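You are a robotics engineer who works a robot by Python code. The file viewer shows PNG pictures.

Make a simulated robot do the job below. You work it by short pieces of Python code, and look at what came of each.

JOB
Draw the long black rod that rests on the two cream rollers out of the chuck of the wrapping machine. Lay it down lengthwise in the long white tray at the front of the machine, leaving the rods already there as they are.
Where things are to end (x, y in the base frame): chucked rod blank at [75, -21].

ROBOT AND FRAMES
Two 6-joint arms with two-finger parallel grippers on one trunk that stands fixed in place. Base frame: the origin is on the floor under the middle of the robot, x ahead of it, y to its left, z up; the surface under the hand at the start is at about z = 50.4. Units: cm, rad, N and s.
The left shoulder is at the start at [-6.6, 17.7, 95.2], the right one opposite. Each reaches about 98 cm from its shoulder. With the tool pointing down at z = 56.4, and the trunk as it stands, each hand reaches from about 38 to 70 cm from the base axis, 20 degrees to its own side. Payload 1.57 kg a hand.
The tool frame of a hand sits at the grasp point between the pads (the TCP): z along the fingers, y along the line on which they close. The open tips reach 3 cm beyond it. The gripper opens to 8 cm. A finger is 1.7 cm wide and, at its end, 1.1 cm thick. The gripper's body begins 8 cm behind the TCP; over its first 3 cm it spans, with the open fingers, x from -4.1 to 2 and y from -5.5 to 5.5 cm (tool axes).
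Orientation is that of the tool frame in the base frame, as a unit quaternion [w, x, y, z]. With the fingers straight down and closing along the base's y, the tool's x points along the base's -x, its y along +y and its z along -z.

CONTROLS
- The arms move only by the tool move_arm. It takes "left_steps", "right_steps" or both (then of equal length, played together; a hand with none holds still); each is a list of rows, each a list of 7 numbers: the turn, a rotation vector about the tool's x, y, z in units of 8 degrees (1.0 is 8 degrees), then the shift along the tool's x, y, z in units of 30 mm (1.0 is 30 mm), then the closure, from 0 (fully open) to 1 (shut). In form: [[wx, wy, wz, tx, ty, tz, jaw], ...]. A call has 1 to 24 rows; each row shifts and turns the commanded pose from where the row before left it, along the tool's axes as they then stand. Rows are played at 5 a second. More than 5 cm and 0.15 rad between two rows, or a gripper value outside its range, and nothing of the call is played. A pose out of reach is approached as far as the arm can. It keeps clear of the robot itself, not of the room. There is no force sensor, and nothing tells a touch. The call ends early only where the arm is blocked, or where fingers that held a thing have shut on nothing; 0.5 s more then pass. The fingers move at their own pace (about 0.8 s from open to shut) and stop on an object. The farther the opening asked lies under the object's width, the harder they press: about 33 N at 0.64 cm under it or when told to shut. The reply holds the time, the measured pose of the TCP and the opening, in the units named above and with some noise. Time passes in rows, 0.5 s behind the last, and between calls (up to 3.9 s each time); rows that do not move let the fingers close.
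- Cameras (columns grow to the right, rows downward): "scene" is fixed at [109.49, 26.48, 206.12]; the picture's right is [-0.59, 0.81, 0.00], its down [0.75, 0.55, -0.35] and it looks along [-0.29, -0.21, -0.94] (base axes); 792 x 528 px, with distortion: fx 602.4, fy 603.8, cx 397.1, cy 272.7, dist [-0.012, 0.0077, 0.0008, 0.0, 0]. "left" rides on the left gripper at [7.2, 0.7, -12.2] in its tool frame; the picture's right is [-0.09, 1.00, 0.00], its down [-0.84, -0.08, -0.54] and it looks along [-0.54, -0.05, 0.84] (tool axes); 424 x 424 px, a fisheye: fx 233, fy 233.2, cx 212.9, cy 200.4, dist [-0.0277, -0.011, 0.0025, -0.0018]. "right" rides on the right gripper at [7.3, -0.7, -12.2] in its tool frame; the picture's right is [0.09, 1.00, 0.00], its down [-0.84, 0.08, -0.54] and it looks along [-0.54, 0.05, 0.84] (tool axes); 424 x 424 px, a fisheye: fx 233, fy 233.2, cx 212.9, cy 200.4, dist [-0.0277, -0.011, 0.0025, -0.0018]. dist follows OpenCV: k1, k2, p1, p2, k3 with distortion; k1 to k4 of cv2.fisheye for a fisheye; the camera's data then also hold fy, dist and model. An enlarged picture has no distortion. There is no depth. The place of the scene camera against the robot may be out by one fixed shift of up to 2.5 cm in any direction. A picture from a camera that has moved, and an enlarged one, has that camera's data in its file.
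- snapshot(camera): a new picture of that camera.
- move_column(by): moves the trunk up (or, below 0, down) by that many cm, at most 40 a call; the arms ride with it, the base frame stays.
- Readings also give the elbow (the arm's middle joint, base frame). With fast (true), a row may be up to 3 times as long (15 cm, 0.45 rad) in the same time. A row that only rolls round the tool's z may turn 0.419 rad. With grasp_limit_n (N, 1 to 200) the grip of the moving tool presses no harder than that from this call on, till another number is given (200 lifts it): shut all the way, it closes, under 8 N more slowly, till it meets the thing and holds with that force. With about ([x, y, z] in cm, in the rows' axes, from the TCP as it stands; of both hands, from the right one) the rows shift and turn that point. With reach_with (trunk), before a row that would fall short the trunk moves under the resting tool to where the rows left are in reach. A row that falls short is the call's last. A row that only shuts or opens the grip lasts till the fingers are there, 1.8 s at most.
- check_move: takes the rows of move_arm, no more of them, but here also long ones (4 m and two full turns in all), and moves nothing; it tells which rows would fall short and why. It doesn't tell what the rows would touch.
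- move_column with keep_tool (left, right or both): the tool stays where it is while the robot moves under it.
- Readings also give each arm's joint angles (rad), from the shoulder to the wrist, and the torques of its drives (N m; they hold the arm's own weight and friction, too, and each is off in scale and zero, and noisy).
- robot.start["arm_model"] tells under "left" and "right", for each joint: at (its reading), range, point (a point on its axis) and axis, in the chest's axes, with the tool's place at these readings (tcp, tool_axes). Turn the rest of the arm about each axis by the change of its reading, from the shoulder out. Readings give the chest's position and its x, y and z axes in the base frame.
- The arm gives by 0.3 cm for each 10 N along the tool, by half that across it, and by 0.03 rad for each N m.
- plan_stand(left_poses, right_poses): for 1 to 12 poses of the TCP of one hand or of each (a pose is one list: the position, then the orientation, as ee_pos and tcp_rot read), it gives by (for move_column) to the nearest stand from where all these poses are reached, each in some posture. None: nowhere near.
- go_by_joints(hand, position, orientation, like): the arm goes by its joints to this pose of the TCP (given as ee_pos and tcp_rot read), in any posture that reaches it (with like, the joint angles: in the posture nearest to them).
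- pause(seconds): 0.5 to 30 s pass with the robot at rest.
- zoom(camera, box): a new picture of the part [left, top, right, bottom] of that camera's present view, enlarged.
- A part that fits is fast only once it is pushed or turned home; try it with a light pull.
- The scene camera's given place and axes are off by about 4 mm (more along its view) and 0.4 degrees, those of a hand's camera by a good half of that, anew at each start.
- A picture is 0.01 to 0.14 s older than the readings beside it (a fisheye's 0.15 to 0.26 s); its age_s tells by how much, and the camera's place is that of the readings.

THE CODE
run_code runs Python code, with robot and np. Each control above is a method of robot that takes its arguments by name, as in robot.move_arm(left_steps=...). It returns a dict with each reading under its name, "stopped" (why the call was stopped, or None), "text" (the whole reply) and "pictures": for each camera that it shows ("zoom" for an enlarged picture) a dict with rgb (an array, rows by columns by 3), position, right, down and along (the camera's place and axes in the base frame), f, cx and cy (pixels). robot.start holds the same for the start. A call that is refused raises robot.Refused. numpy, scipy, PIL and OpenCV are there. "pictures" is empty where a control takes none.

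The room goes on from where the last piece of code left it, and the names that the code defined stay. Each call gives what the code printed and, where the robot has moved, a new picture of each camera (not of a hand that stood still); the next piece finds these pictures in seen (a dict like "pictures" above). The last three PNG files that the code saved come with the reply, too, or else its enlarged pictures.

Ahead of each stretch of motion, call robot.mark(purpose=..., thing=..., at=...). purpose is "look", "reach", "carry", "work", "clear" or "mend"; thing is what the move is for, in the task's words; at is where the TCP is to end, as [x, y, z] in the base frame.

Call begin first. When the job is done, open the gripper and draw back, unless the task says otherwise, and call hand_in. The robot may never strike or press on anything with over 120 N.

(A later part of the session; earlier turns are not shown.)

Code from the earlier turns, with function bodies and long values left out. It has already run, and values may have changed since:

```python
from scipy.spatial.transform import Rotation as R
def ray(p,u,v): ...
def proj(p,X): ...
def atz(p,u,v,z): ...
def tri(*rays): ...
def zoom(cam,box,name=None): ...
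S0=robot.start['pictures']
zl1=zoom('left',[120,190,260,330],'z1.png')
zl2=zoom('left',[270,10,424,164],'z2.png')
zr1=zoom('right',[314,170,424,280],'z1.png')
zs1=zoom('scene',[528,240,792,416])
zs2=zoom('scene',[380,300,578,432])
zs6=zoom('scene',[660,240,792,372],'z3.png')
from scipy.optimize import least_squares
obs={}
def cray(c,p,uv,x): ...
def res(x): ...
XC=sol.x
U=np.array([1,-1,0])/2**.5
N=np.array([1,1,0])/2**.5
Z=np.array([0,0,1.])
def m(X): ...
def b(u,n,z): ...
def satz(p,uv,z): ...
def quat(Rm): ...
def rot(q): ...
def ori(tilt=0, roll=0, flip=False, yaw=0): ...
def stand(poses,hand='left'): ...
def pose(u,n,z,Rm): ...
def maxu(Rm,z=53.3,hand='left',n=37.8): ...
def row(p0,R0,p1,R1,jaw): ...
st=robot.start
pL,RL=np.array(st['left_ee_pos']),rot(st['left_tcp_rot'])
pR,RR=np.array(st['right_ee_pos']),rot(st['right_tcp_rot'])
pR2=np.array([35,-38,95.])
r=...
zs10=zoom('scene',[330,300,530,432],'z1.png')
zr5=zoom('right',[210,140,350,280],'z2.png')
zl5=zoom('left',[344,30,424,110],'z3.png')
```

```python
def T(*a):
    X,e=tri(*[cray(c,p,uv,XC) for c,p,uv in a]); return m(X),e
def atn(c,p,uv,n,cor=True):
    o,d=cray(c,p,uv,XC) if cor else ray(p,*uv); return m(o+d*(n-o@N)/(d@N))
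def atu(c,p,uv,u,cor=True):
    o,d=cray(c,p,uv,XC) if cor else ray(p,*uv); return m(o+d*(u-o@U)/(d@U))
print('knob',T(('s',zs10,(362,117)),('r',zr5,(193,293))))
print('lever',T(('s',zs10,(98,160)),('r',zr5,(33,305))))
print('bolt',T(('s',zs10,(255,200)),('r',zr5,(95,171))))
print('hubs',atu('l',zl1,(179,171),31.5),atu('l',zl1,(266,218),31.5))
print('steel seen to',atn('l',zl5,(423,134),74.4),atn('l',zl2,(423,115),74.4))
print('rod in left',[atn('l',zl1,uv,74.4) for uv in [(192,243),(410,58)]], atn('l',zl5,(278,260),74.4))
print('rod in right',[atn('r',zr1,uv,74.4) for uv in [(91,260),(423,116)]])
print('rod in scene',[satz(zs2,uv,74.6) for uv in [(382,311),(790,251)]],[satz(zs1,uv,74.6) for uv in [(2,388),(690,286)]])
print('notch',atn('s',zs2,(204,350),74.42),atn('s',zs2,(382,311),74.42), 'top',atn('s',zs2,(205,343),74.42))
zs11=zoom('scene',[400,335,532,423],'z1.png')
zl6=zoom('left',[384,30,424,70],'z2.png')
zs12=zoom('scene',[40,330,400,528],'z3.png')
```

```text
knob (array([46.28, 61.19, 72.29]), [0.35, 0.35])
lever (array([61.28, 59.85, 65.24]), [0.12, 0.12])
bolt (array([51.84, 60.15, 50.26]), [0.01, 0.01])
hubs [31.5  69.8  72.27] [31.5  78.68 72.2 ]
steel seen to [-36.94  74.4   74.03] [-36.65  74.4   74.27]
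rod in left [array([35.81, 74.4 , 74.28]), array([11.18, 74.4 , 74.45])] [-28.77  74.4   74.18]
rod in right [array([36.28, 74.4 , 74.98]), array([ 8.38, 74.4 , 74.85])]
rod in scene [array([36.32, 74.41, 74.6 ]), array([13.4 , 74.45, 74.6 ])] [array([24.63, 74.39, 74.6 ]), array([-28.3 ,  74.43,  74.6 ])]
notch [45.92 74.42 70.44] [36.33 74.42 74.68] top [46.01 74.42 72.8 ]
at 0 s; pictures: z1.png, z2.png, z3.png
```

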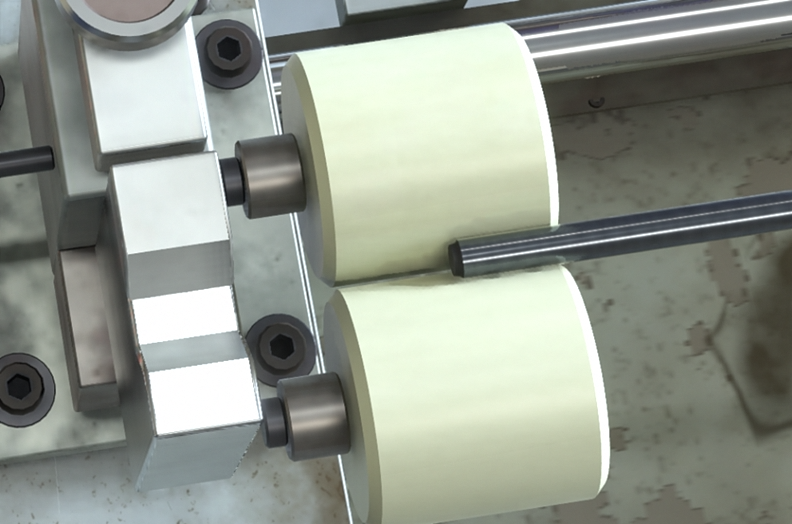

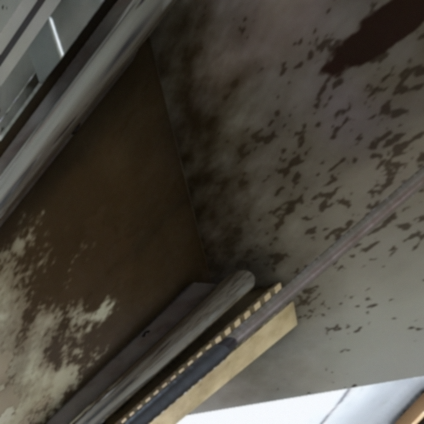

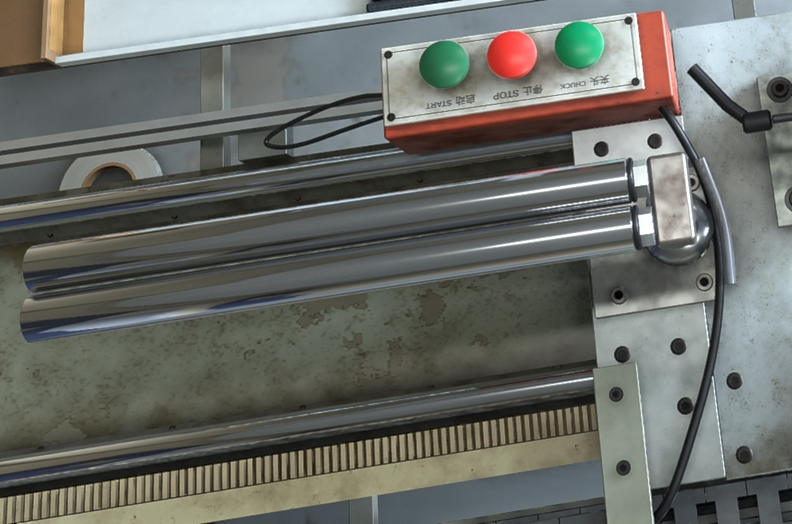

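```python
print('wall',satz(zs6,(653,272),38.7),satz(zs6,(745,510),38.7),satz(zs6,(668,245),48))
def chain(p0,R0,wps,jaw):
    rows=[]
    for p,Rm in wps:
        rows.append(row(p0,R0,p,Rm,jaw)); p0,R0=p,Rm
    return rows
for tilt in (40,45,50,55):
  for uu in (60,61,62,63,64):
    Rt=ori(tilt,0,True)
    L=chain(pL,RL,[(b(-5,70,90),ori(10,0,True)),(b(-12,74.4,76),Rt),(b(8,74.4,76),Rt),(b(10,74.4,84),Rt),(b(35,42,80),Rt),(b(uu,37.8,60),Rt),(b(uu,37.8,53.8),Rt)],0)
    r=robot.check_move(left_steps=L,right_steps=[row(pR,RR,pR2,RR,0)]+[[0]*7]*(len(L)-1))
    print(tilt,uu,r['text'])
zs13=zoom('scene',[300,245,399,311],'z1.png')
zr6=zoom('right',[150,90,230,170],'z2.png')
zl7=zoom('left',[75,85,145,155],'z3.png')
```

```text
wall [-60.55  61.57  38.7 ] [-60.56  79.27  38.7 ] [-55.67  61.75  48.  ]
40 60 left hand would fall short: row 7 (row 7: joint 2 at its end (1 is at the shoulder); short by 2.4 cm and 0.0 rad; the last pose is in reach with the trunk moved by -5.0 cm; with reach_with the robot looks for a place from which the rows are in reach)
40 61 left hand would fall short: row 7 (row 7: joint 2 at its end (1 is at the shoulder); short by 3.7 cm and 0.0 rad; the last pose is in reach with the trunk moved by -5.0 cm; with reach_with the robot looks for a place from which the rows are in reach)
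40 62 left hand would fall short: row 7 (row 7: joint 2 at its end (1 is at the shoulder); short by 5.1 cm and 0.0 rad; no clear posture reaches the last pose from here; with reach_with the robot looks for a place from which the rows are in reach)
40 63 left hand would fall short: row 6, 7 (row 6: joint 2 at its end (1 is at the shoulder); short by 0.4 cm and 0.0 rad; no clear posture reaches the last pose from here; with reach_with the robot looks for a place from which the rows are in reach)
40 64 left hand would fall short: row 6, 7 (row 6: joint 2 at its end (1 is at the shoulder); short by 1.3 cm and 0.0 rad; no clear posture reaches the last pose from here; with reach_with the robot looks for a place from which the rows are in reach)
45 60 left hand would fall short: row 7 (row 7: joint 2 at its end (1 is at the shoulder); short by 2.1 cm and 0.0 rad; the last pose is in reach with the trunk moved by -5.0 cm; with reach_with the robot looks for a place from which the rows are in reach)
45 61 left hand would fall short: row 7 (row 7: joint 2 at its end (1 is at the shoulder); short by 3.2 cm and 0.0 rad; the last pose is in reach with the trunk moved by -5.0 cm; with reach_with the robot looks for a place from which the rows are in reach)
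45 62 left hand would fall short: row 7 (row 7: joint 2 at its end (1 is at the shoulder); short by 4.3 cm and 0.0 rad; the last pose is in reach with the trunk moved by -5.0 cm; with reach_with the robot looks for a place from which the rows are in reach)
45 63 left hand would fall short: row 7 (row 7: joint 2 at its end (1 is at the shoulder); short by 5.9 cm and 0.0 rad; no clear posture reaches the last pose from here; with reach_with the robot looks for a place from which the rows are in reach)
45 64 left hand would fall short: row 6, 7 (row 6: joint 2 at its end (1 is at the shoulder); short by 0.7 cm and 0.0 rad; no clear posture reaches the last pose from here; with reach_with the robot looks for a place from which the rows are in reach)
50 60 left hand would fall short: row 7 (row 7: joint 2 at its end (1 is at the shoulder); short by 2.2 cm and 0.0 rad; the last pose is in reach with the trunk moved by -10.0 cm; with reach_with the robot looks for a place from which the rows are in reach)
50 61 left hand would fall short: row 7 (row 7: joint 2 at its end (1 is at the shoulder); short by 3.2 cm and 0.0 rad; the last pose is in reach with the trunk moved by -5.0 cm; with reach_with the robot looks for a place from which the rows are in reach)
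50 62 left hand would fall short: row 7 (row 7: joint 2 at its end (1 is at the shoulder); short by 4.2 cm and 0.0 rad; the last pose is in reach with the trunk moved by -5.0 cm; with reach_with the robot looks for a place from which the rows are in reach)
50 63 left hand would fall short: row 7 (row 7: joint 2 at its end (1 is at the shoulder); short by 5.3 cm and 0.0 rad; the last pose is in reach with the trunk moved by -10.0 cm; with reach_with the robot looks for a place from which the rows are in reach)
50 64 left hand would fall short: row 6, 7 (row 6: joint 2 at its end (1 is at the shoulder); short by 0.5 cm and 0.0 rad; the last pose is in reach with the trunk moved by -10.0 cm; with reach_with the robot looks for a place from which the rows are in reach)
55 60 left hand would fall short: row 7 (row 7: joint 2 at its end (1 is at the shoulder); short by 2.6 cm and 0.0 rad; the last pose is in reach with the trunk moved by -10.0 cm; with reach_with the robot looks for a place from which the rows are in reach)
55 61 left hand would fall short: row 7 (row 7: joint 2 at its end (1 is at the shoulder); short by 3.6 cm and 0.0 rad; the last pose is in reach with the trunk moved by -5.0 cm; with reach_with the robot looks for a place from which the rows are in reach)
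55 62 left hand would fall short: row 7 (row 7: joint 2 at its end (1 is at the shoulder); short by 4.5 cm and 0.0 rad; the last pose is in reach with the trunk moved by -5.0 cm; with reach_with the robot looks for a place from which the rows are in reach)
55 63 left hand would fall short: row 7 (row 7: joint 2 at its end (1 is at the shoulder); short by 5.6 cm and 0.0 rad; the last pose is in reach with the trunk moved by -10.0 cm; with reach_with the robot looks for a place from which the rows are in reach)
55 64 left hand would fall short: row 6, 7 (row 6: joint 2 at its end (1 is at the shoulder); short by 0.5 cm and 0.0 rad; the last pose is in reach with the trunk moved by -10.0 cm; with reach_with the robot looks for a place from which the rows are in reach)
at 0 s; pictures: scene, z1.png, z2.png, z3.png
```

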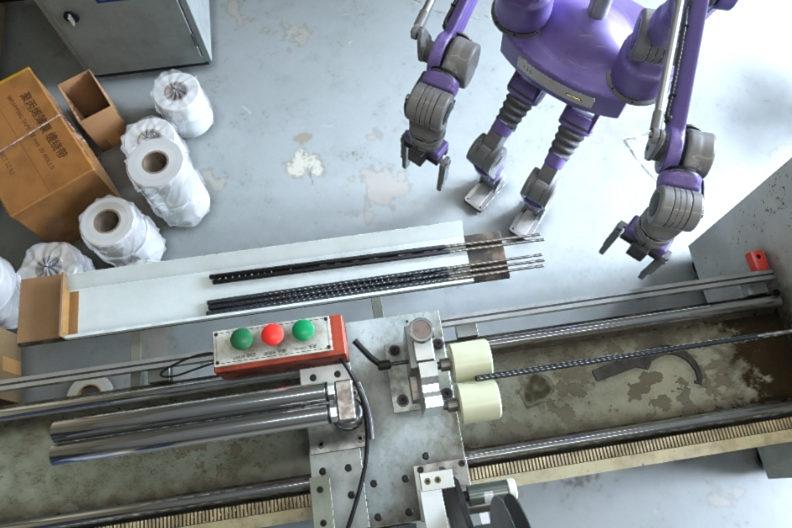

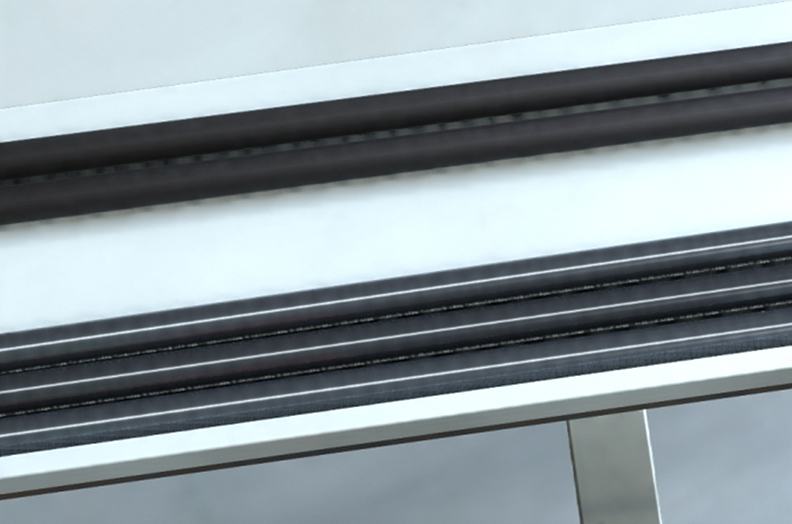

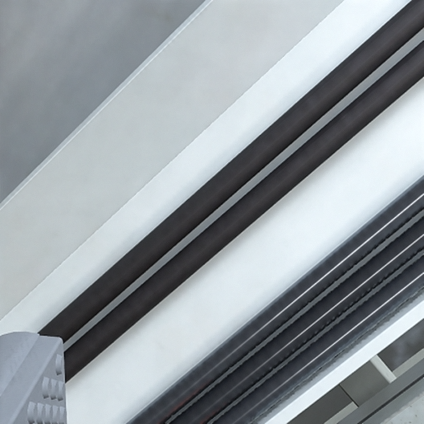

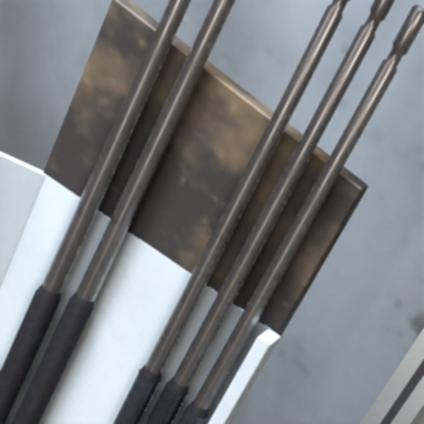

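```python
zr7=zoom('right',[250,150,320,220],'z1.png')
zr8=zoom('right',[105,140,175,210],'z2.png')
zs14=zoom('scene',[420,145,486,195],'z3.png')
def tool_pt(p,uv,pT,RT,y):
    o,d=ray(p,*uv); o=RT.T@(o-pT); d=RT.T@d; return o+d*(y-o[1])/d[1]
for uv in [(153,84),(143,135),(240,385),(305,390)]:
    print(uv,tool_pt(zr5,uv,pR,RR,4.0))
def edges(p,col,lo,hi,th=25):
    g=p['rgb'][:,max(0,col-1):col+2].astype(float).mean((1,2)); d=np.gradient(g)
    return [i for i in range(lo+1,hi-1) if abs(d[i])>th and abs(d[i])>=abs(d[i-1]) and abs(d[i])>abs(d[i+1])]
for col in (50,400,750):
    print(col,[satz(zs13,(col,e),51.8)[:2] for e in edges(zs13,col,5,500,15)])
def catz(c,p,uv,z):
    o,d=cray(c,p,uv,XC); return m(o+d*(z-o[2])/d[2])
for col in (150,250,400):
    print(col,[catz('r',zr6,(col,e),51.8)[:2] for e in edges(zr6,col,2,423,15)])
for col in (20,200,650):
    print(col,[satz(zs1,(col,e),74.6)[:2] for e in edges(zs1,col,270,420,8)])
```

```text
(153, 84) [1.23 4.   2.42]
(143, 135) [-0.23  4.    2.18]
(240, 385) [-0.39  4.   -6.15]
(305, 390) [ 1.09  4.   -7.37]
50 [array([72.04, 31.59]), array([72.16, 32.84]), array([72.45, 35.83]), array([72.83, 39.74]), array([72.87, 40.24]), array([72.88, 40.35]), array([73.02, 41.76]), array([73.03, 41.83]), array([73.1 , 42.57]), array([73.11, 42.64]), array([73.11, 42.71]), array([73.17, 43.27]), array([73.18, 43.38]), array([73.24, 44.04]), array([73.31, 44.81]), array([73.37, 45.37]), array([73.39, 45.57])]
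400 [array([59.94, 31.56]), array([60.11, 32.92]), array([60.27, 34.28]), array([60.47, 35.92]), array([60.93, 39.64]), array([60.99, 40.17]), array([61.  , 40.24]), array([61.09, 40.95]), array([61.1 , 41.06]), array([61.11, 41.13]), array([61.18, 41.7 ]), array([61.19, 41.81]), array([61.27, 42.48]), array([61.29, 42.58]), array([61.29, 42.66]), array([61.37, 43.25]), array([61.38, 43.32]), array([61.46, 44.03]), array([61.56, 44.8 ]), array([61.62, 45.36]), array([61.65, 45.53])]
750 [array([47.95, 33.01]), array([48.15, 34.37]), array([48.19, 34.66]), array([48.39, 35.98]), array([48.92, 39.56]), array([49. , 40.1]), array([49.01, 40.17]), array([49.04, 40.35]), array([49.11, 40.85]), array([49.12, 40.93]), array([49.23, 41.64]), array([49.24, 41.75]), array([49.31, 42.17]), array([49.34, 42.42]), array([49.36, 42.53]), array([49.46, 43.2 ]), array([49.47, 43.31]), array([49.58, 44.01]), array([49.69, 44.79]), array([49.77, 45.31]), array([49.8 , 45.52])]
150 [array([48.09, 27.25]), array([53.86, 33.04]), array([55.12, 34.3 ]), array([55.45, 34.63]), array([56.73, 35.92]), array([60.49, 39.68]), array([60.61, 39.81])]
250 [array([47.14, 33.09]), array([48.26, 34.33]), array([48.61, 34.72]), array([49.72, 35.95]), array([53.02, 39.63]), array([53.17, 39.79]), array([53.65, 40.32]), array([53.76, 40.45]), array([54.22, 40.95]), array([54.4 , 41.16]), array([55.64, 42.54]), array([55.8 , 42.71]), array([56.97, 44.01])]
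400 [array([38.1 , 33.18]), array([39.05, 34.41]), array([39.36, 34.81]), array([40.3 , 36.03]), array([43.04, 39.59]), array([43.15, 39.74]), array([43.54, 40.24]), array([43.63, 40.36]), array([44.02, 40.87]), array([44.26, 41.18]), array([44.79, 41.86]), array([44.85, 41.94]), array([45.25, 42.47]), array([45.44, 42.72]), array([45.96, 43.39]), array([46.05, 43.51]), array([46.64, 44.28]), array([46.91, 44.62]), array([47.48, 45.36]), array([48.51, 46.71]), array([48.86, 47.17]), array([49.44, 47.91]), array([49.54, 48.05])]
20 [array([21.34, 66.03]), array([21.48, 66.63]), array([21.51, 66.78]), array([21.63, 67.31]), array([21.69, 67.53]), array([21.79, 67.98]), array([21.84, 68.2 ]), array([21.91, 68.5 ]), array([22.87, 72.63]), array([23.1 , 73.65]), array([23.14, 73.79]), array([23.21, 74.08]), array([23.24, 74.23]), array([23.29, 74.44]), array([23.34, 74.66]), array([23.44, 75.09])]
200 [array([ 7.93, 68.  ]), array([ 7.97, 68.15]), array([ 8.01, 68.3 ]), array([ 8.05, 68.45]), array([ 9.47, 73.7 ]), array([ 9.51, 73.85]), array([ 9.57, 74.07]), array([ 9.6 , 74.21]), array([ 9.66, 74.43]), array([ 9.7 , 74.58]), array([ 9.84, 75.08]), array([10.13, 76.16]), array([10.55, 77.74]), array([10.67, 78.17])]
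650 [array([-25.42,  73.7 ]), array([-25.37,  73.85]), array([-24.99,  74.88]), array([-24.94,  75.03]), array([-23.43,  79.17]), array([-23.25,  79.67])]
at 0 s; pictures: z1.png, z2.png, z3.png
```

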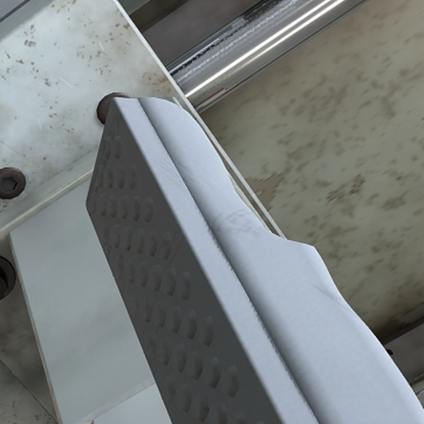

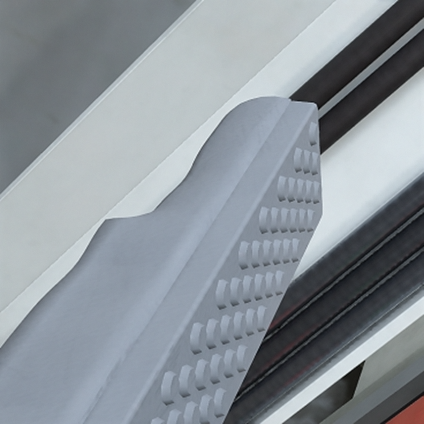

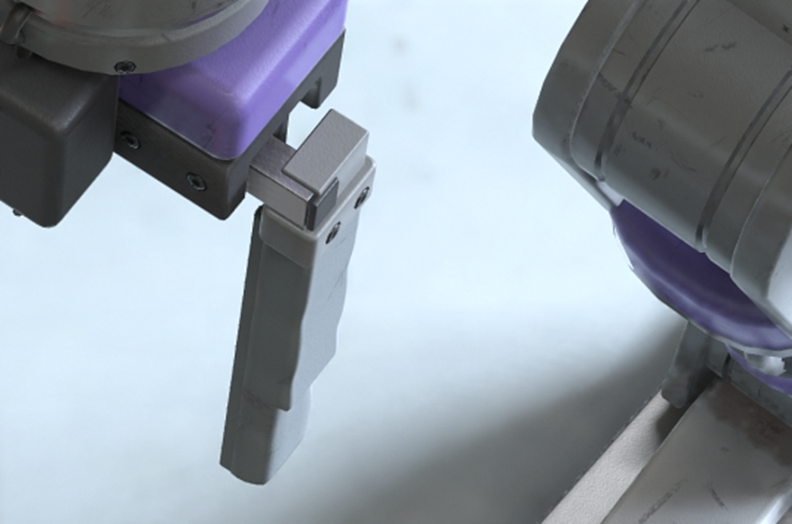

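```python
from scipy.spatial.transform import Slerp, RotationSpline
from scipy.interpolate import CubicSpline, PchipInterpolator
def handcam(hand,p,Rm):
    c=dict(S0[hand]); p0,R0=(pL,RL) if hand=='left' else (pR,RR)
    D=Rm@R0.T
    c['position']=p+D@(c['position']-p0)
    for k in ('right','down','along'): c[k]=D@c[k]
    return c
def yawtilt(yaw,tilt): return R.from_rotvec(-N*np.radians(tilt)).as_matrix()@R.from_rotvec(Z*np.radians(yaw)).as_matrix()@np.diag([-1,1,-1.])
print(np.abs(yawtilt(135,50)-ori(50,0,True)).max())
for pp,yw,tl in [((-15,66,92),65,0),((-15,66,92),65,8),((-17,66,92),70,5),((-17,66,92),55,5),((-18,67,91),75,5)]:
    c=handcam('left',b(*pp),yawtilt(yw,tl)); print(pp,yw,tl,[proj(c,b(uu,74.4,74.5)).round() for uu in (-15,-30,-45,-50,-55,-60)])
def smooth(t): return t*t*(3-2*t)
def rows_from(p0,R0,poses,jaws):
    rows=[]
    if np.isscalar(jaws): jaws=[jaws]*len(poses)
    for (p,Rm),j in zip(poses,jaws):
        rows.append(row(p0,R0,p,Rm,j)); p0,R0=p,Rm
    a=np.array(rows); print('rows',len(rows),'max step cm %.2f rad %.3f'%(np.linalg.norm(a[:,3:6],axis=1).max()*3,np.linalg.norm(a[:,:3],axis=1).max()*np.radians(8)))
    return rows
def line(p0,R0,p1,R1,n):
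    sl=Slerp([0,1],R.from_matrix([R0,R1])); s=smooth(np.arange(1,n+1)/n)
    return [(p0+(p1-p0)*a,sl(a).as_matrix()) for a in s]
def show(r):
    global last
    last=r
    for h in ('left','right'):
        Rm=rot(r[h+'_tcp_rot']); print(h,'unz',m(r[h+'_ee_pos']),'x',m(Rm[:,0]).round(3).tolist(),'y',m(Rm[:,1]).round(3).tolist(),'z',m(Rm[:,2]).round(3).tolist(),'gap',r[h+'_finger_gap'])
    print('stopped',r['stopped'],'t',r['time_s'],'q',r['left_joint angles'],'tau',r['left_joint torques'],'chest',r['chest position'])
p1,R1=b(-16,66,92),yawtilt(65,4)
pRp=np.array([48,-32,93.1])
L=rows_from(pL,RL,line(pL,RL,p1,R1,13),0); Rr=rows_from(pR,RR,line(pR,RR,pRp,RR,13),0)
print(robot.check_move(left_steps=L,right_steps=Rr)['text'])
```

```text
2.220446049250313e-16
(-15, 66, 92) 65 0 [array([198., 180.]), array([291., 202.]), array([356., 219.]), array([371., 223.]), array([385., 227.]), array([396., 230.])]
(-15, 66, 92) 65 8 [array([214., 184.]), array([307., 213.]), array([373., 235.]), array([389., 241.]), array([402., 246.]), array([413., 250.])]
(-17, 66, 92) 70 5 [array([190., 177.]), array([282., 211.]), array([349., 237.]), array([366., 243.]), array([379., 249.]), array([391., 254.])]
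(-17, 66, 92) 55 5 [array([205., 181.]), array([304., 193.]), array([378., 204.]), array([396., 207.]), array([411., 210.]), array([423., 212.])]
(-18, 67, 91) 75 5 [array([180., 169.]), array([274., 212.]), array([340., 244.]), array([356., 252.]), array([370., 259.]), array([381., 264.])]
rows 13 max step cm 2.57 rad 0.131
rows 13 max step cm 2.99 rad 0.000
every row is in reach
at 0 s; pictures: scene
```

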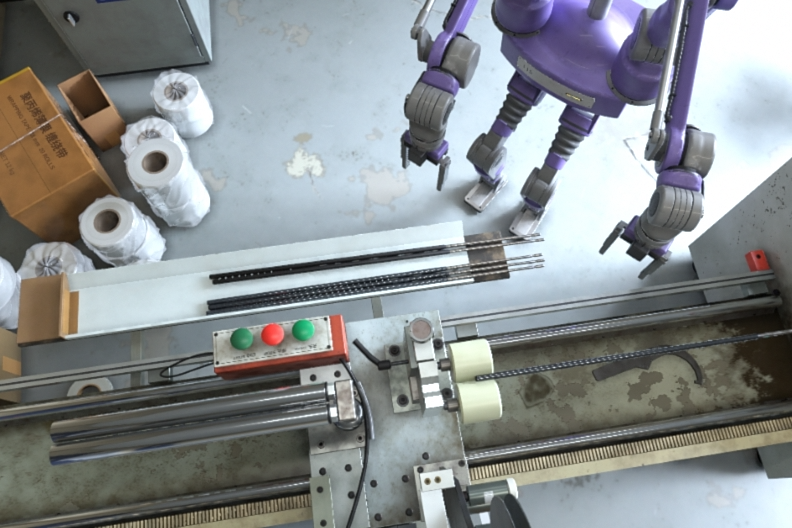

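```python
p1,R1=b(-15,66,92),yawtilt(65,2)
L=rows_from(pL,RL,line(pL,RL,p1,R1,13),0); Rr=rows_from(pR,RR,line(pR,RR,pRp,RR,13),0)
RG=ori(50,0,True)
robot.mark(purpose='reach',thing='long black rod on the two cream rollers',at=[float(a) for a in b(-11,74.4,76)])
r=robot.move_arm(left_steps=L,right_steps=Rr); show(r)
cmdL=(p1,R1)
zc1=zoom('left',[330,180,424,274],'z1.png')
```

```text
rows 13 max step cm 2.46 rad 0.131
rows 13 max step cm 2.99 rad 0.000
left unz [-15.09  66.04  92.01] x [0.342, -0.94, 0.015] y [-0.939, -0.342, -0.031] z [0.034, -0.003, -0.999] gap 8.0
right unz [56.68 11.43 92.95] x [-0.706, -0.709, -0.0] y [-0.709, 0.706, 0.002] z [-0.001, 0.001, -1.0] gap 7.99
stopped None t 3.0 q [0.808, 0.436, 0.0, 1.745, 0.155, 1.459, 0.314] tau [1.45, -20.16, 0.76, -9.39, -0.38, 0.06, -0.15] chest [-9.49, -0.12, 95.83]
at 3 s; pictures: scene, right, left, z1.png
```

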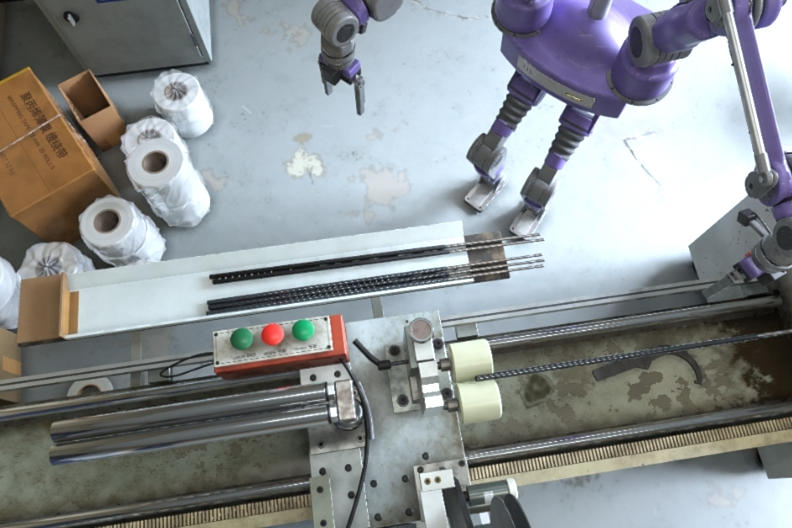

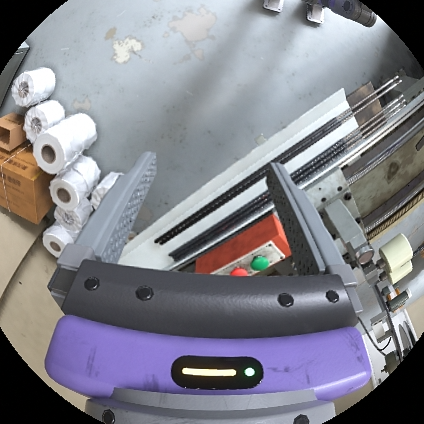

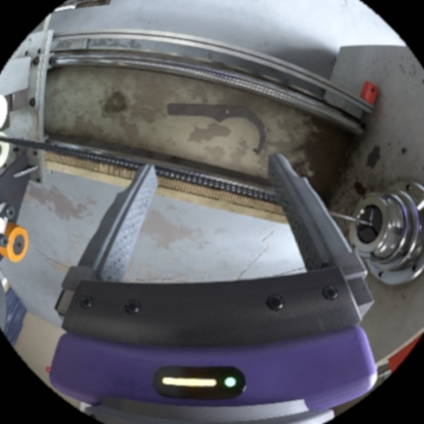

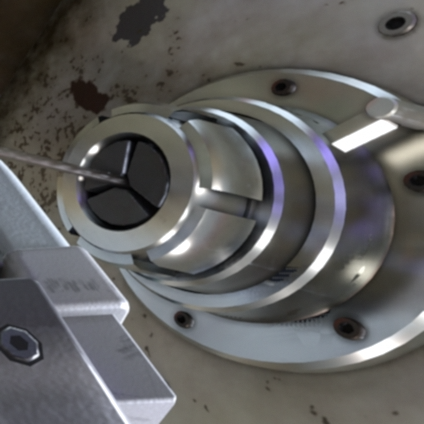

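```python
print('chuck face',atn('l',zc1,(126,182),74.4,False),atn('l',zc1,(2,154),74.4,False))
zc2=zoom('left',[350,204,390,244],'z1.png')
zc3=zoom('left',[160,130,280,250],'z2.png')
zc4=zoom('left',[0,90,100,190],'z3.png')
```

```text
chuck face [-48.59  74.4   74.12] [-37.46  74.4   74.57]
at 3 s; pictures: z1.png, z2.png, z3.png
```

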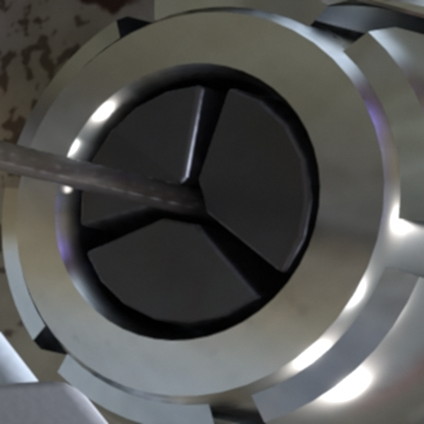

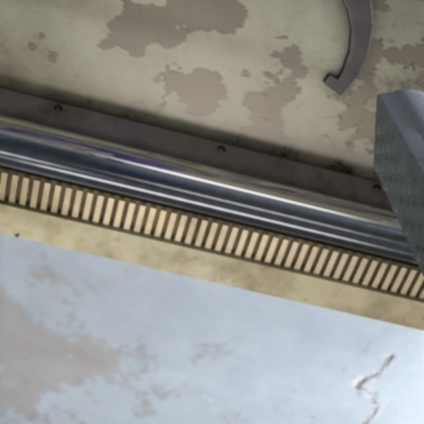

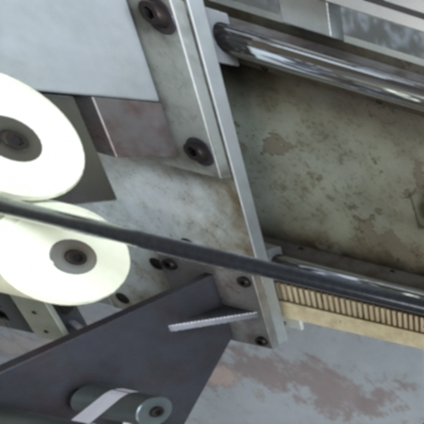

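```python
p2=b(-13.2,74.4,79.6)
L=rows_from(*cmdL,line(*cmdL,p2,RG,17),list(np.linspace(0,0.5,18)[1:]))
c=robot.check_move(left_steps=L); print(c['text'])
if 'every row' in c['text']:
    r=robot.move_arm(left_steps=L); show(r); cmdL=(p2,RG)
    zg1=zoom('left',[132,100,292,260],'z1.png')
    zg2=zoom('scene',[627,280,792,390],'z2.png')
```

```text
rows 17 max step cm 1.33 rad 0.128
every row is in reach
left unz [-13.12  74.45  79.6 ] x [0.642, -0.001, 0.766] y [0.0, -1.0, -0.002] z [0.766, 0.001, -0.642] gap 3.9
right unz [56.65 11.3  93.07] x [-0.707, -0.707, 0.0] y [-0.707, 0.707, 0.0] z [0.0, 0.0, -1.0] gap 7.99
stopped None t 7.0 q [0.981, 1.007, 0.0, 2.009, 0.995, 1.663, 1.367] tau [2.43, -26.68, 0.05, -9.14, 0.5, 0.17, -0.11] chest [-9.49, -0.12, 95.83]
at 7 s; pictures: scene, left, z1.png, z2.png
```

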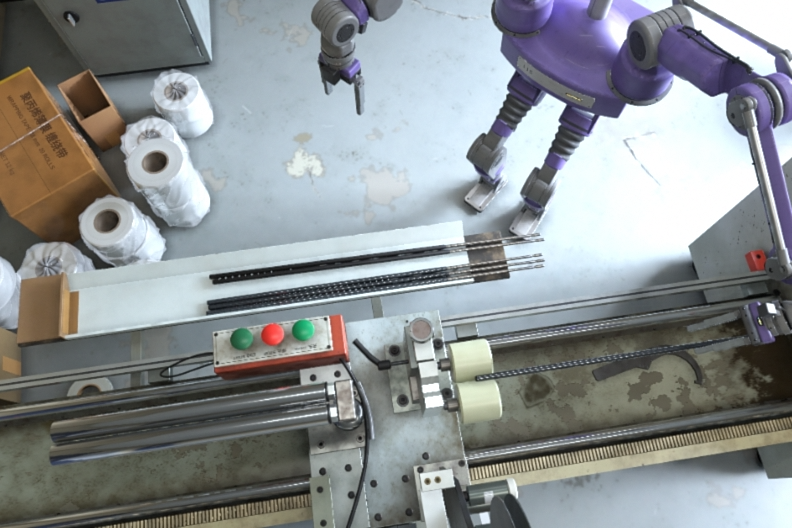

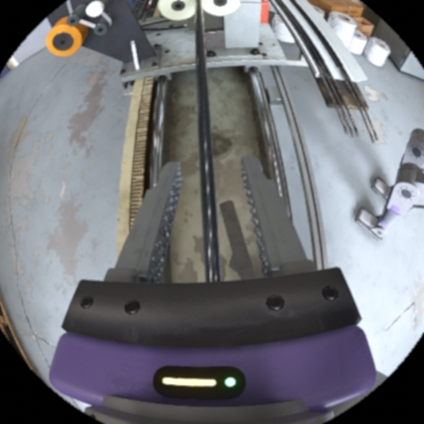

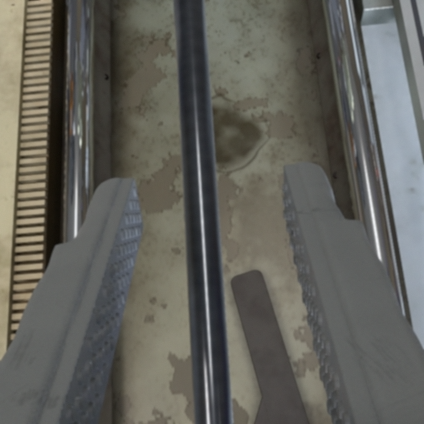

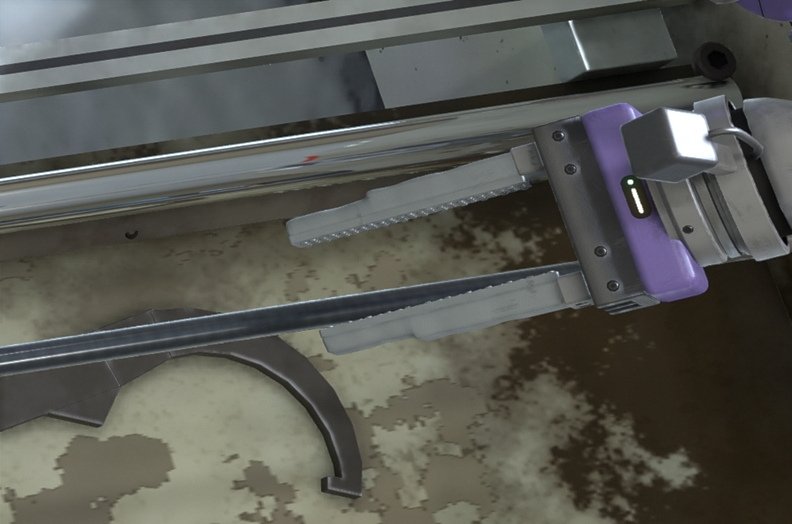

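```python
def ratz(p,uv,z):
    o,d=ray(p,*uv); return m(o+d*(z-o[2])/d[2])
def hedges(p,rw,lo,hi,th=6):
    g=p['rgb'][max(0,rw-2):rw+3].astype(float).mean((0,2)); d=np.gradient(g); out=[]
    for i in range(lo+1,hi-1):
        if abs(d[i])>th and abs(d[i])>=abs(d[i-1]) and abs(d[i])>abs(d[i+1]):
            a,bb,c=abs(d[i-1]),abs(d[i]),abs(d[i+1]); out.append(i+0.5*(a-c)/(a-2*bb+c))
    return out
for rw in (10,80,180,250,330,410):
    e=hedges(zg1,rw,160,240,4); print(rw,np.round(e,1),[ratz(zg1,(x,rw),74.5)[:2] for x in (e[0],e[-1])])
pT,RT=np.array(last['left_ee_pos']),rot(last['left_tcp_rot'])
zg3=zoom('left',[155,140,205,190],'z1.png'); zg4=zoom('left',[222,137,272,187],'z2.png')
zg5=zoom('scene',[675,315,741,360],'z3.png')
print(m(zg1['position']))
```

```text
10 [173.5 178.8 202.2] [array([-0.55, 75.64]), array([-0.7 , 74.44])]
80 [178.5 191.8 195.3 207.7] [array([-4.01, 75.58]), array([-4.14, 74.41])]
180 [174.  183.  186.6 197.8 201.  214.3 218.3 233.8] [array([-8.39, 75.93]), array([-8.61, 73.7 ])]
250 [170.9 180.  186.  190.5 201.9 205.1 218.8] [array([-11.16,  76.16]), array([-11.31,  74.43])]
330 [189.4 195.5 201.2 206.7 209.8 225.6] [array([-14.13,  75.63]), array([-14.22,  74.39])]
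410 [184.4 194.3 198.1 205.6 208.8 211.9 214.3 220.1 229.1 232.8] [array([-16.78,  75.92]), array([-16.89,  74.33])]
[-17.82  73.67  92.97]
at 7 s; pictures: z1.png, z2.png, z3.png
```

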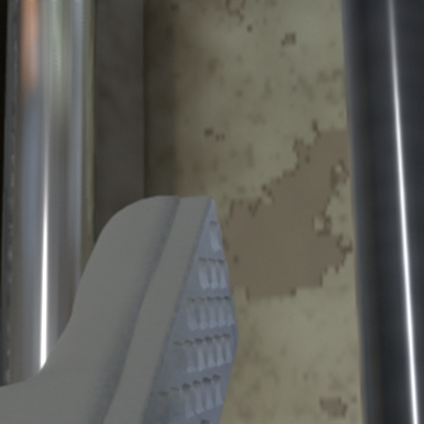

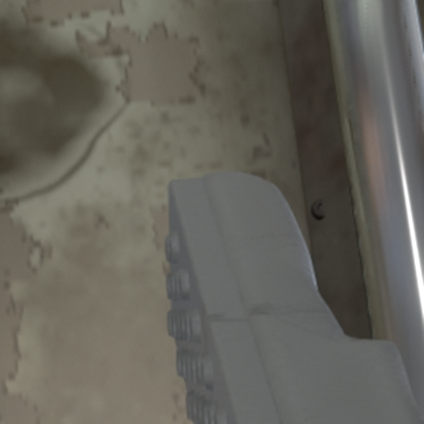

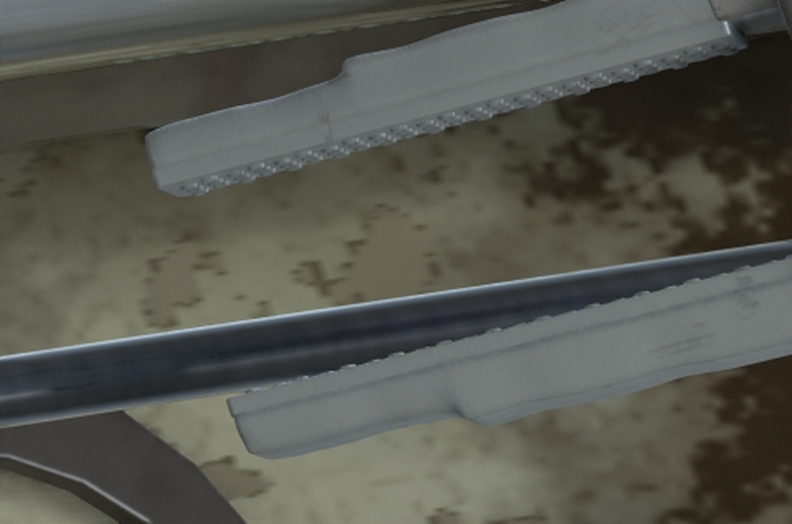

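```python
def tool_z(p,uv,pT,RT,z):
    o,d=ray(p,*uv); o=RT.T@(o-pT); d=RT.T@d; return o+d*(z-o[2])/d[2]
# nominal mount, from the task sheet
def mount(hand):
    s=1 if hand=='left' else -1
    c=S0[hand]; p0,R0=(pL,RL) if hand=='left' else (pR,RR)
    return R0.T@(c['position']-p0), R0.T@np.array([c['right'],c['down'],c['along']]).T
print(mount('left'),mount('right'))
def tcp_of(p,hand):
    t,A=mount(hand); C=np.array([p['right'],p['down'],p['along']]).T
    return C,p['position']
for z_ in (zg1,zg3,zg4,seen['left']): print(m(z_['position']),z_['f'],z_['cx'],z_['cy'],np.round(z_['along'],4).tolist())
print(tool_z(zg3,(213,198),pT,RT,3.0),tool_z(zg4,(169,182),pT,RT,3.0),tool_z(zg3,(238,335),pT,RT,3.0))
print(tool_z(zr7,(112,98),pR,RR,3.0),tool_z(zr7,(86,205),pR,RR,3.0),tool_z(zr8,(317,103),pR,RR,3.0),tool_z(zr8,(323,213),pR,RR,3.0))
sn=robot.snapshot(camera='left'); print(sn['text'])
zh1=zoom('left',[150,0,250,100],'z1.png')
zh2=zoom('left',[310,65,400,155],'z2.png')
zh3=zoom('right',[330,60,420,150],'z3.png')
```

```text
(array([  7.37,   0.73, -12.07]), array([[-0.09, -0.84, -0.54],
       [ 1.  , -0.07, -0.05],
       [ 0.  , -0.54,  0.84]])) (array([  7.24,  -0.57, -12.37]), array([[ 0.09, -0.84, -0.54],
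       [ 1.  ,  0.08,  0.05],
       [-0.  , -0.54,  0.84]]))
[-17.82  73.67  92.97] 546.8 214.5 269.8 [0.2462, -0.1757, -0.9531]
[-17.82  73.67  92.97] 1581.7 445.2 462.1 [0.2462, -0.1757, -0.9531]
[-17.82  73.67  92.97] 1581.7 -30.8 484.0 [0.2462, -0.1757, -0.9531]
[-17.82  73.67  92.97] 233.0 212.9 200.4 [0.2462, -0.1757, -0.9531]
[ 0.94 -2.19  3.  ] [0.94 2.26 3.  ] [-0.66 -2.2   3.  ]
[1.02 4.22 3.  ] [-0.63  4.23  3.  ] [ 1.03 -4.07  3.  ] [-0.6  -4.05  3.  ]
taken
at 7 s; pictures: z1.png, z2.png, z3.png
```

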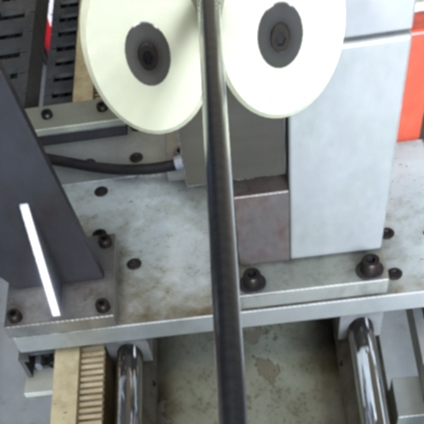

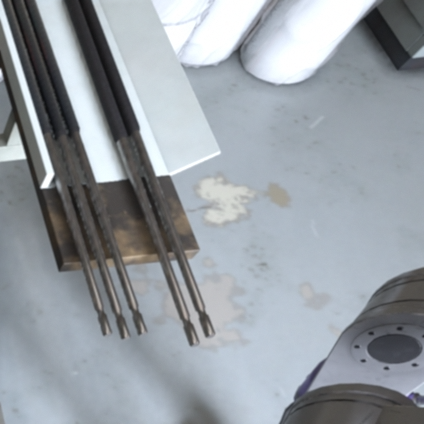

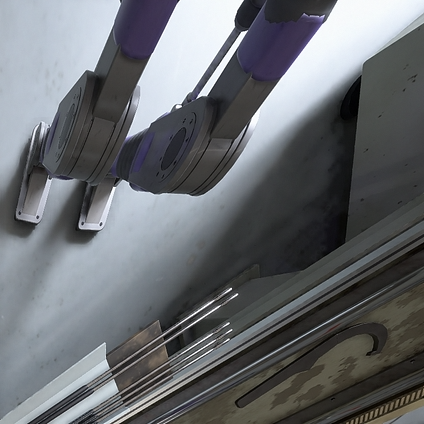

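```python
O={k:[(p,uv) for c,p,uv in v] for k,v in obs.items() if not k.startswith('foot')}
for k,uv in dict(A=(211,335),B=(195,345),C=(143,333),D=(126,338),E=(107,335),traycorner=(220,153),plate=(199,250),fold=(171,175)).items(): O[k].append((zh2,uv))
for k,uv in dict(A=(231,289),B=(237,294),traycorner=(105,342),plate=(159,320)).items(): O[k].append((zh3,uv))
O['hub1']=[(zh1,(281,37)),(zc4,(13,139)),(zl1,(179,171))]
O['hub2']=[(zh1,(147,55)),(zc4,(75,256)),(zl1,(266,218))]
O['bolt1']=[(zh1,(372,262)),(zs2,(233,174)),(zc4,(152,14))]
O['bolt2']=[(zh1,(253,275)),(zs2,(268,369)),(zc4,(193,152)),(zl1,(190,84))]
O['hook'].append((zc3,(325,78)))
def which(p):
    pos=p['position']
    if pos[2]>200: return 's'
    return 'l' if pos[1]>20 else 'r'
views={}
def vid(p):
    k=tuple(np.round(p['position']/3)); 
    for kk,(i,pos) in views.items():
        if np.linalg.norm(pos-p['position'])<1.0: return i
    views[k]=(len(views),p['position']); return views[k][0]
def cr2(p,uv,x):
    c=which(p); i={'s':0,'r':6,'l':12}[c]; o,d=ray(p,*uv)
    C=np.array([p['right'],p['down'],p['along']]).T
    t=C@x[i:i+3]; w=C@x[i+3:i+6]
    j=18+6*vid(p)
    if c!='s' and j+6<=len(x)-6: t=t+x[j:j+3]; w=w+x[j+3:j+6]
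    return o+t,R.from_rotvec(w).apply(d)
rodobs=[(zg1,(187.9,10)),(zg1,(193.1,80)),(zg1,(200.4,180)),(zg1,(210.5,330)),(zl1,(192,243)),(zl1,(410,58)),(zl5,(278,260)),(zr1,(91,260)),(zr1,(423,116)),(zs2,(382,311)),(zs2,(790,251)),(zs1,(690,286)),(zg5,(100,375.5)),(zc4,(100,229)),(zc4,(220,258.5)),(zc1,(2,154)),(zh1,(215,100)),(zh1,(227,320))]
for v in O.values():
    for p,uv in v: vid(p)
for p,uv in rodobs: vid(p)
nv=len(views)
fing=[(zg3,(213,198),pT,RT,-1,3.9,1),(zg3,(238,335),pT,RT,-1,3.9,-1),(zg4,(169,182),pT,RT,1,3.9,1),(zg5,(160,188),pT,RT,1,3.9,1),(zg5,(228,400),pT,RT,-1,3.9,1),
      (zr7,(112,98),pR,RR,1,8,1),(zr7,(86,205),pR,RR,1,8,-1),(zr8,(317,103),pR,RR,-1,8,1),(zr8,(323,213),pR,RR,-1,8,-1),(zs14,(221,464),pR,RR,1,8,-1)]
def res2(x,pr=False):
    out=[]
    for k,v in O.items():
        rs=[cr2(p,uv,x) for p,uv in v]; X,e=tri(*rs)
        if pr: print(k,m(X),e)
        for o,d in rs: out+=list(np.cross(X-o,d)/0.1)
    n0,n1,z0,z1,dy,dz=x[-6:]
    A=b(-30,74.4+n0,74.5+z0);B=b(36,74.4+n1,74.5+z1); a=(B-A)/np.linalg.norm(B-A); e=[]
    for p,uv in rodobs:
        o,d=cr2(p,uv,x); w=np.cross(a,d); e.append((o-A)@w/np.linalg.norm(w))
    out+=list(np.array(e)/0.06)
    if pr: print('rod',m(A),m(B),np.array(e))
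    for p,uv,pt,Rt,sg,gap,sx in fing:
        X=pt+Rt@np.array([0.85*sx,sg*(gap/2+dy),3+dz]); o,d=cr2(p,uv,x); out+=list(np.cross(X-o,d)/0.1)
        if pr: print('fing',np.linalg.norm(np.cross(X-o,d)).round(2))
    out+=list(x[0:3]/1.5)+list(x[3:6]/0.007)+list(x[6:9]/0.2)+list(x[9:12]/0.004)+list(x[12:15]/0.2)+list(x[15:18]/0.004)+[dy/0.3,dz/0.2]
    for i in range(nv): out+=list(x[18+6*i:21+6*i]/0.06)+list(x[21+6*i:24+6*i]/0.0015)
    return np.array(out)
sol2=least_squares(res2,np.zeros(18+6*nv+6),loss='soft_l1'); X2=sol2.x
print(sol2.cost,X2[:18].reshape(6,3)*np.array([1,57.3]*3)[:,None],X2[-6:]); res2(X2,True);
```

```text
35.178506088699095 [[ 0.8   0.    0.54]
 [-0.42  0.17 -0.28]
 [ 0.02  0.2   0.26]
 [-0.05 -0.37 -0.05]
 [ 0.18  0.08  0.08]
 [-0.24 -0.2   0.08]] [ 0.59  0.5  -0.6  -0.21  0.1  -0.22]
A [ 7.18 34.19 51.21] [0.05, 0.02, 0.02, 0.03, 0.04]
B [ 6.33 35.9  51.14] [0.03, 0.11, 0.05, 0.02, 0.09]
C [ 8.1  40.27 51.24] [0.03, 0.01, 0.05, 0.03]
D [ 7.76 41.95 51.21] [0.04, 0.01, 0.06, 0.04]
E [ 8.34 43.56 51.16] [0.04, 0.01, 0.08, 0.06]
plate [18.03 31.24 50.19] [0.08, 0.13, 0.09, 0.01, 0.09]
traycorner [28.48 27.4  52.25] [0.06, 0.06, 0.0, 0.03, 0.0]
Ajun [34.11 34.03 51.53] [0.07, 0.09, 0.08]
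Bjun [33.36 35.61 51.28] [0.18, 0.16, 0.11]
fold [28.32 31.12 50.24] [0.08, 0.07, 0.04, 0.04]
tip [36.73 74.92 74.36] [0.02, 0.02]
jun [-28.84  74.95  73.98] [0.1, 0.1]
screw1 [68.87 51.84 58.16] [0.04, 0.04]
screw2 [68.88 59.1  58.18] [0.0, 0.0]
Atip [99.43 33.29 51.39] [0.06, 0.04, 0.02]
Btip [98.67 34.92 51.24] [0.01, 0.01]
Ctip [100.38  40.54  51.3 ] [0.03, 0.03]
Dtip [100.05  42.06  51.41] [0.02, 0.02]
Etip [100.63  43.58  51.44] [0.02, 0.02]
Cjun [34.91 40.47 51.42] [0.02, 0.02]
hook [-29.27  79.36  38.54] [0.14, 0.2, 0.14]
hub1 [32.38 70.43 71.68] [0.02, 0.03, 0.01]
hub2 [32.39 79.5  71.68] [0.06, 0.06, 0.0]
bolt1 [40.81 60.47 49.84] [0.15, 0.06, 0.09]
bolt2 [40.78 73.63 49.98] [0.07, 0.08, 0.18, 0.16]
rod [-30.    74.99  73.9 ] [36.   74.9  74.29] [ 0.07  0.02 -0.04 -0.09 -0.11  0.03 -0.04  0.07  0.    0.01  0.05  0.01
 -0.03 -0.04 -0.    0.03 -0.01  0.02]
fing 0.05
fing 0.1
fing 0.25
fing 0.06
fing 0.05
fing 0.07
fing 0.06
fing 0.04
fing 0.07
fing 0.08
at 7 s; pictures: none, as the robot has not moved
```

```python
p3=b(-9.0,74.95,75.45)
robot.mark(purpose='reach',thing='long black rod on the two cream rollers',at=[float(a) for a in p3])
L=rows_from(*cmdL,line(*cmdL,p3,RG,6),0.5)+[[0,0,0,0,0,0,1.0]]
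r=robot.move_arm(left_steps=L); show(r); cmdL=(p3,RG)
zk1=zoom('left',[162,130,262,230],'z1.png')
zk2=zoom('scene',[650,305,749,371],'z2.png')
zk3=zoom('scene',[380,300,578,432],'z3.png')
```

```text
rows 6 max step cm 1.43 rad 0.000
left unz [-9.02 74.96 75.33] x [0.643, -0.003, 0.766] y [-0.001, -1.0, -0.003] z [0.766, 0.001, -0.643] gap 1.26
right unz [56.65 11.3  93.07] x [-0.707, -0.707, 0.0] y [-0.707, 0.707, 0.0] z [0.0, 0.0, -1.0] gap 7.99
stopped None t 9.3 q [0.909, 1.072, 0.0, 2.07, 0.997, 1.604, 1.405] tau [3.09, -26.09, 0.15, -8.47, 0.43, 0.35, -0.1] chest [-9.49, -0.12, 95.83]
at 9 s; pictures: scene, left, z1.png, z2.png, z3.png
```

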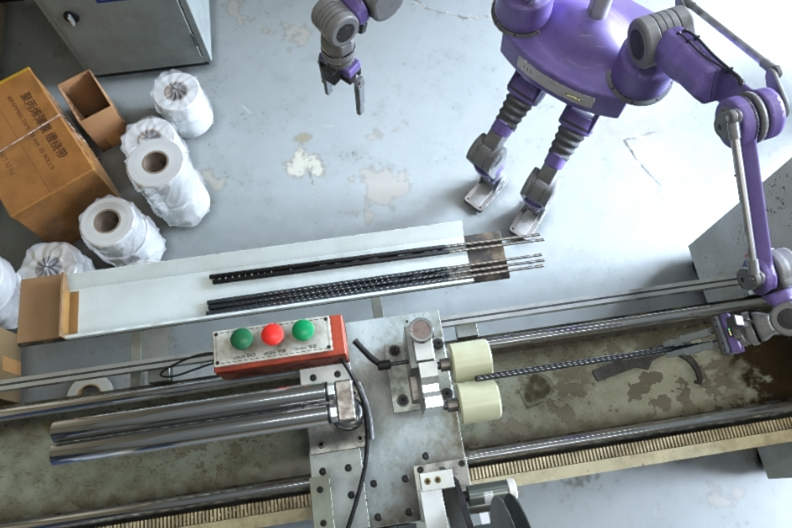

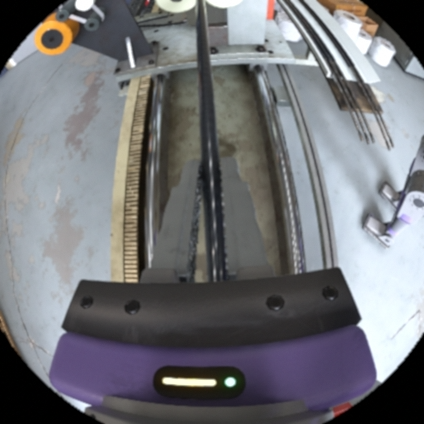

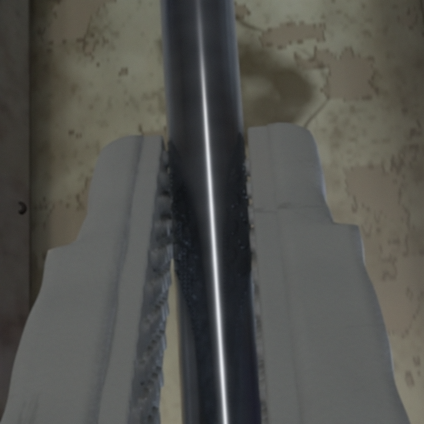

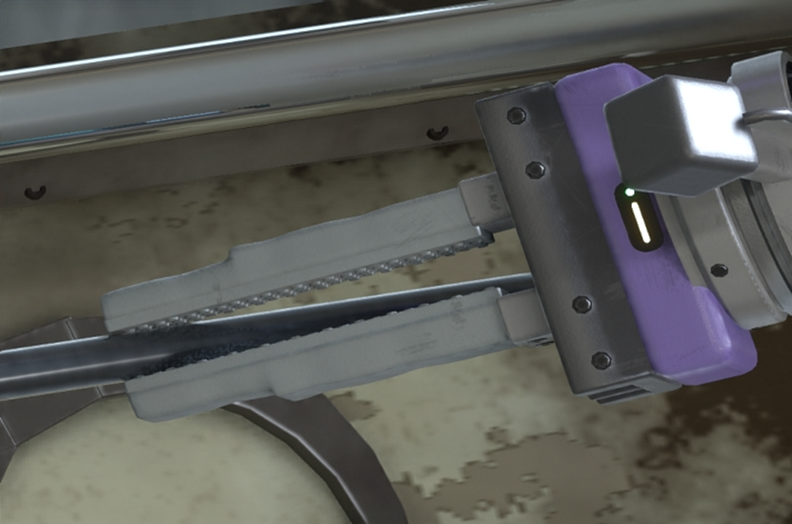

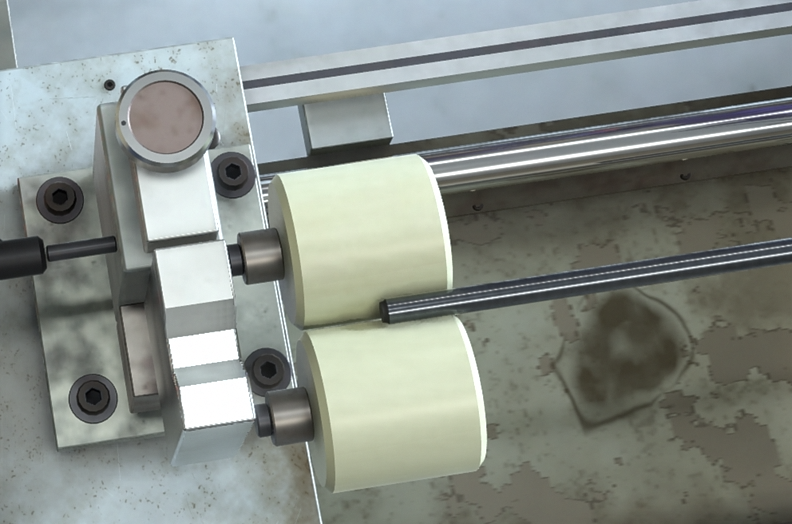

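```python
robot.mark(purpose='work',thing='long black rod, drawn out of the chuck',at=[float(a) for a in b(1.5,74.95,75.45)])
p4=b(-8.1,74.95,75.45)
L=rows_from(*cmdL,line(*cmdL,p4,RG,3),1.0)
r=robot.move_arm(left_steps=L); show(r); cmdL=(p4,RG)
zk4=zoom('scene',[380,300,578,432],'z3.png')
```

```text
rows 3 max step cm 0.43 rad 0.000
left unz [-8.21 75.1  75.48] x [0.643, -0.003, 0.766] y [-0.001, -1.0, -0.003] z [0.766, 0.001, -0.643] gap 1.26
right unz [56.63 11.3  93.09] x [-0.707, -0.707, 0.0] y [-0.707, 0.707, 0.0] z [0.0, 0.0, -1.0] gap 7.99
stopped None t 10.2 q [0.899, 1.068, 0.0, 2.068, 0.997, 1.593, 1.41] tau [-0.42, -26.94, 0.54, -7.98, 1.03, 0.35, -0.12] chest [-9.51, -0.1, 95.82]
at 10 s; pictures: scene, left, z3.png
```

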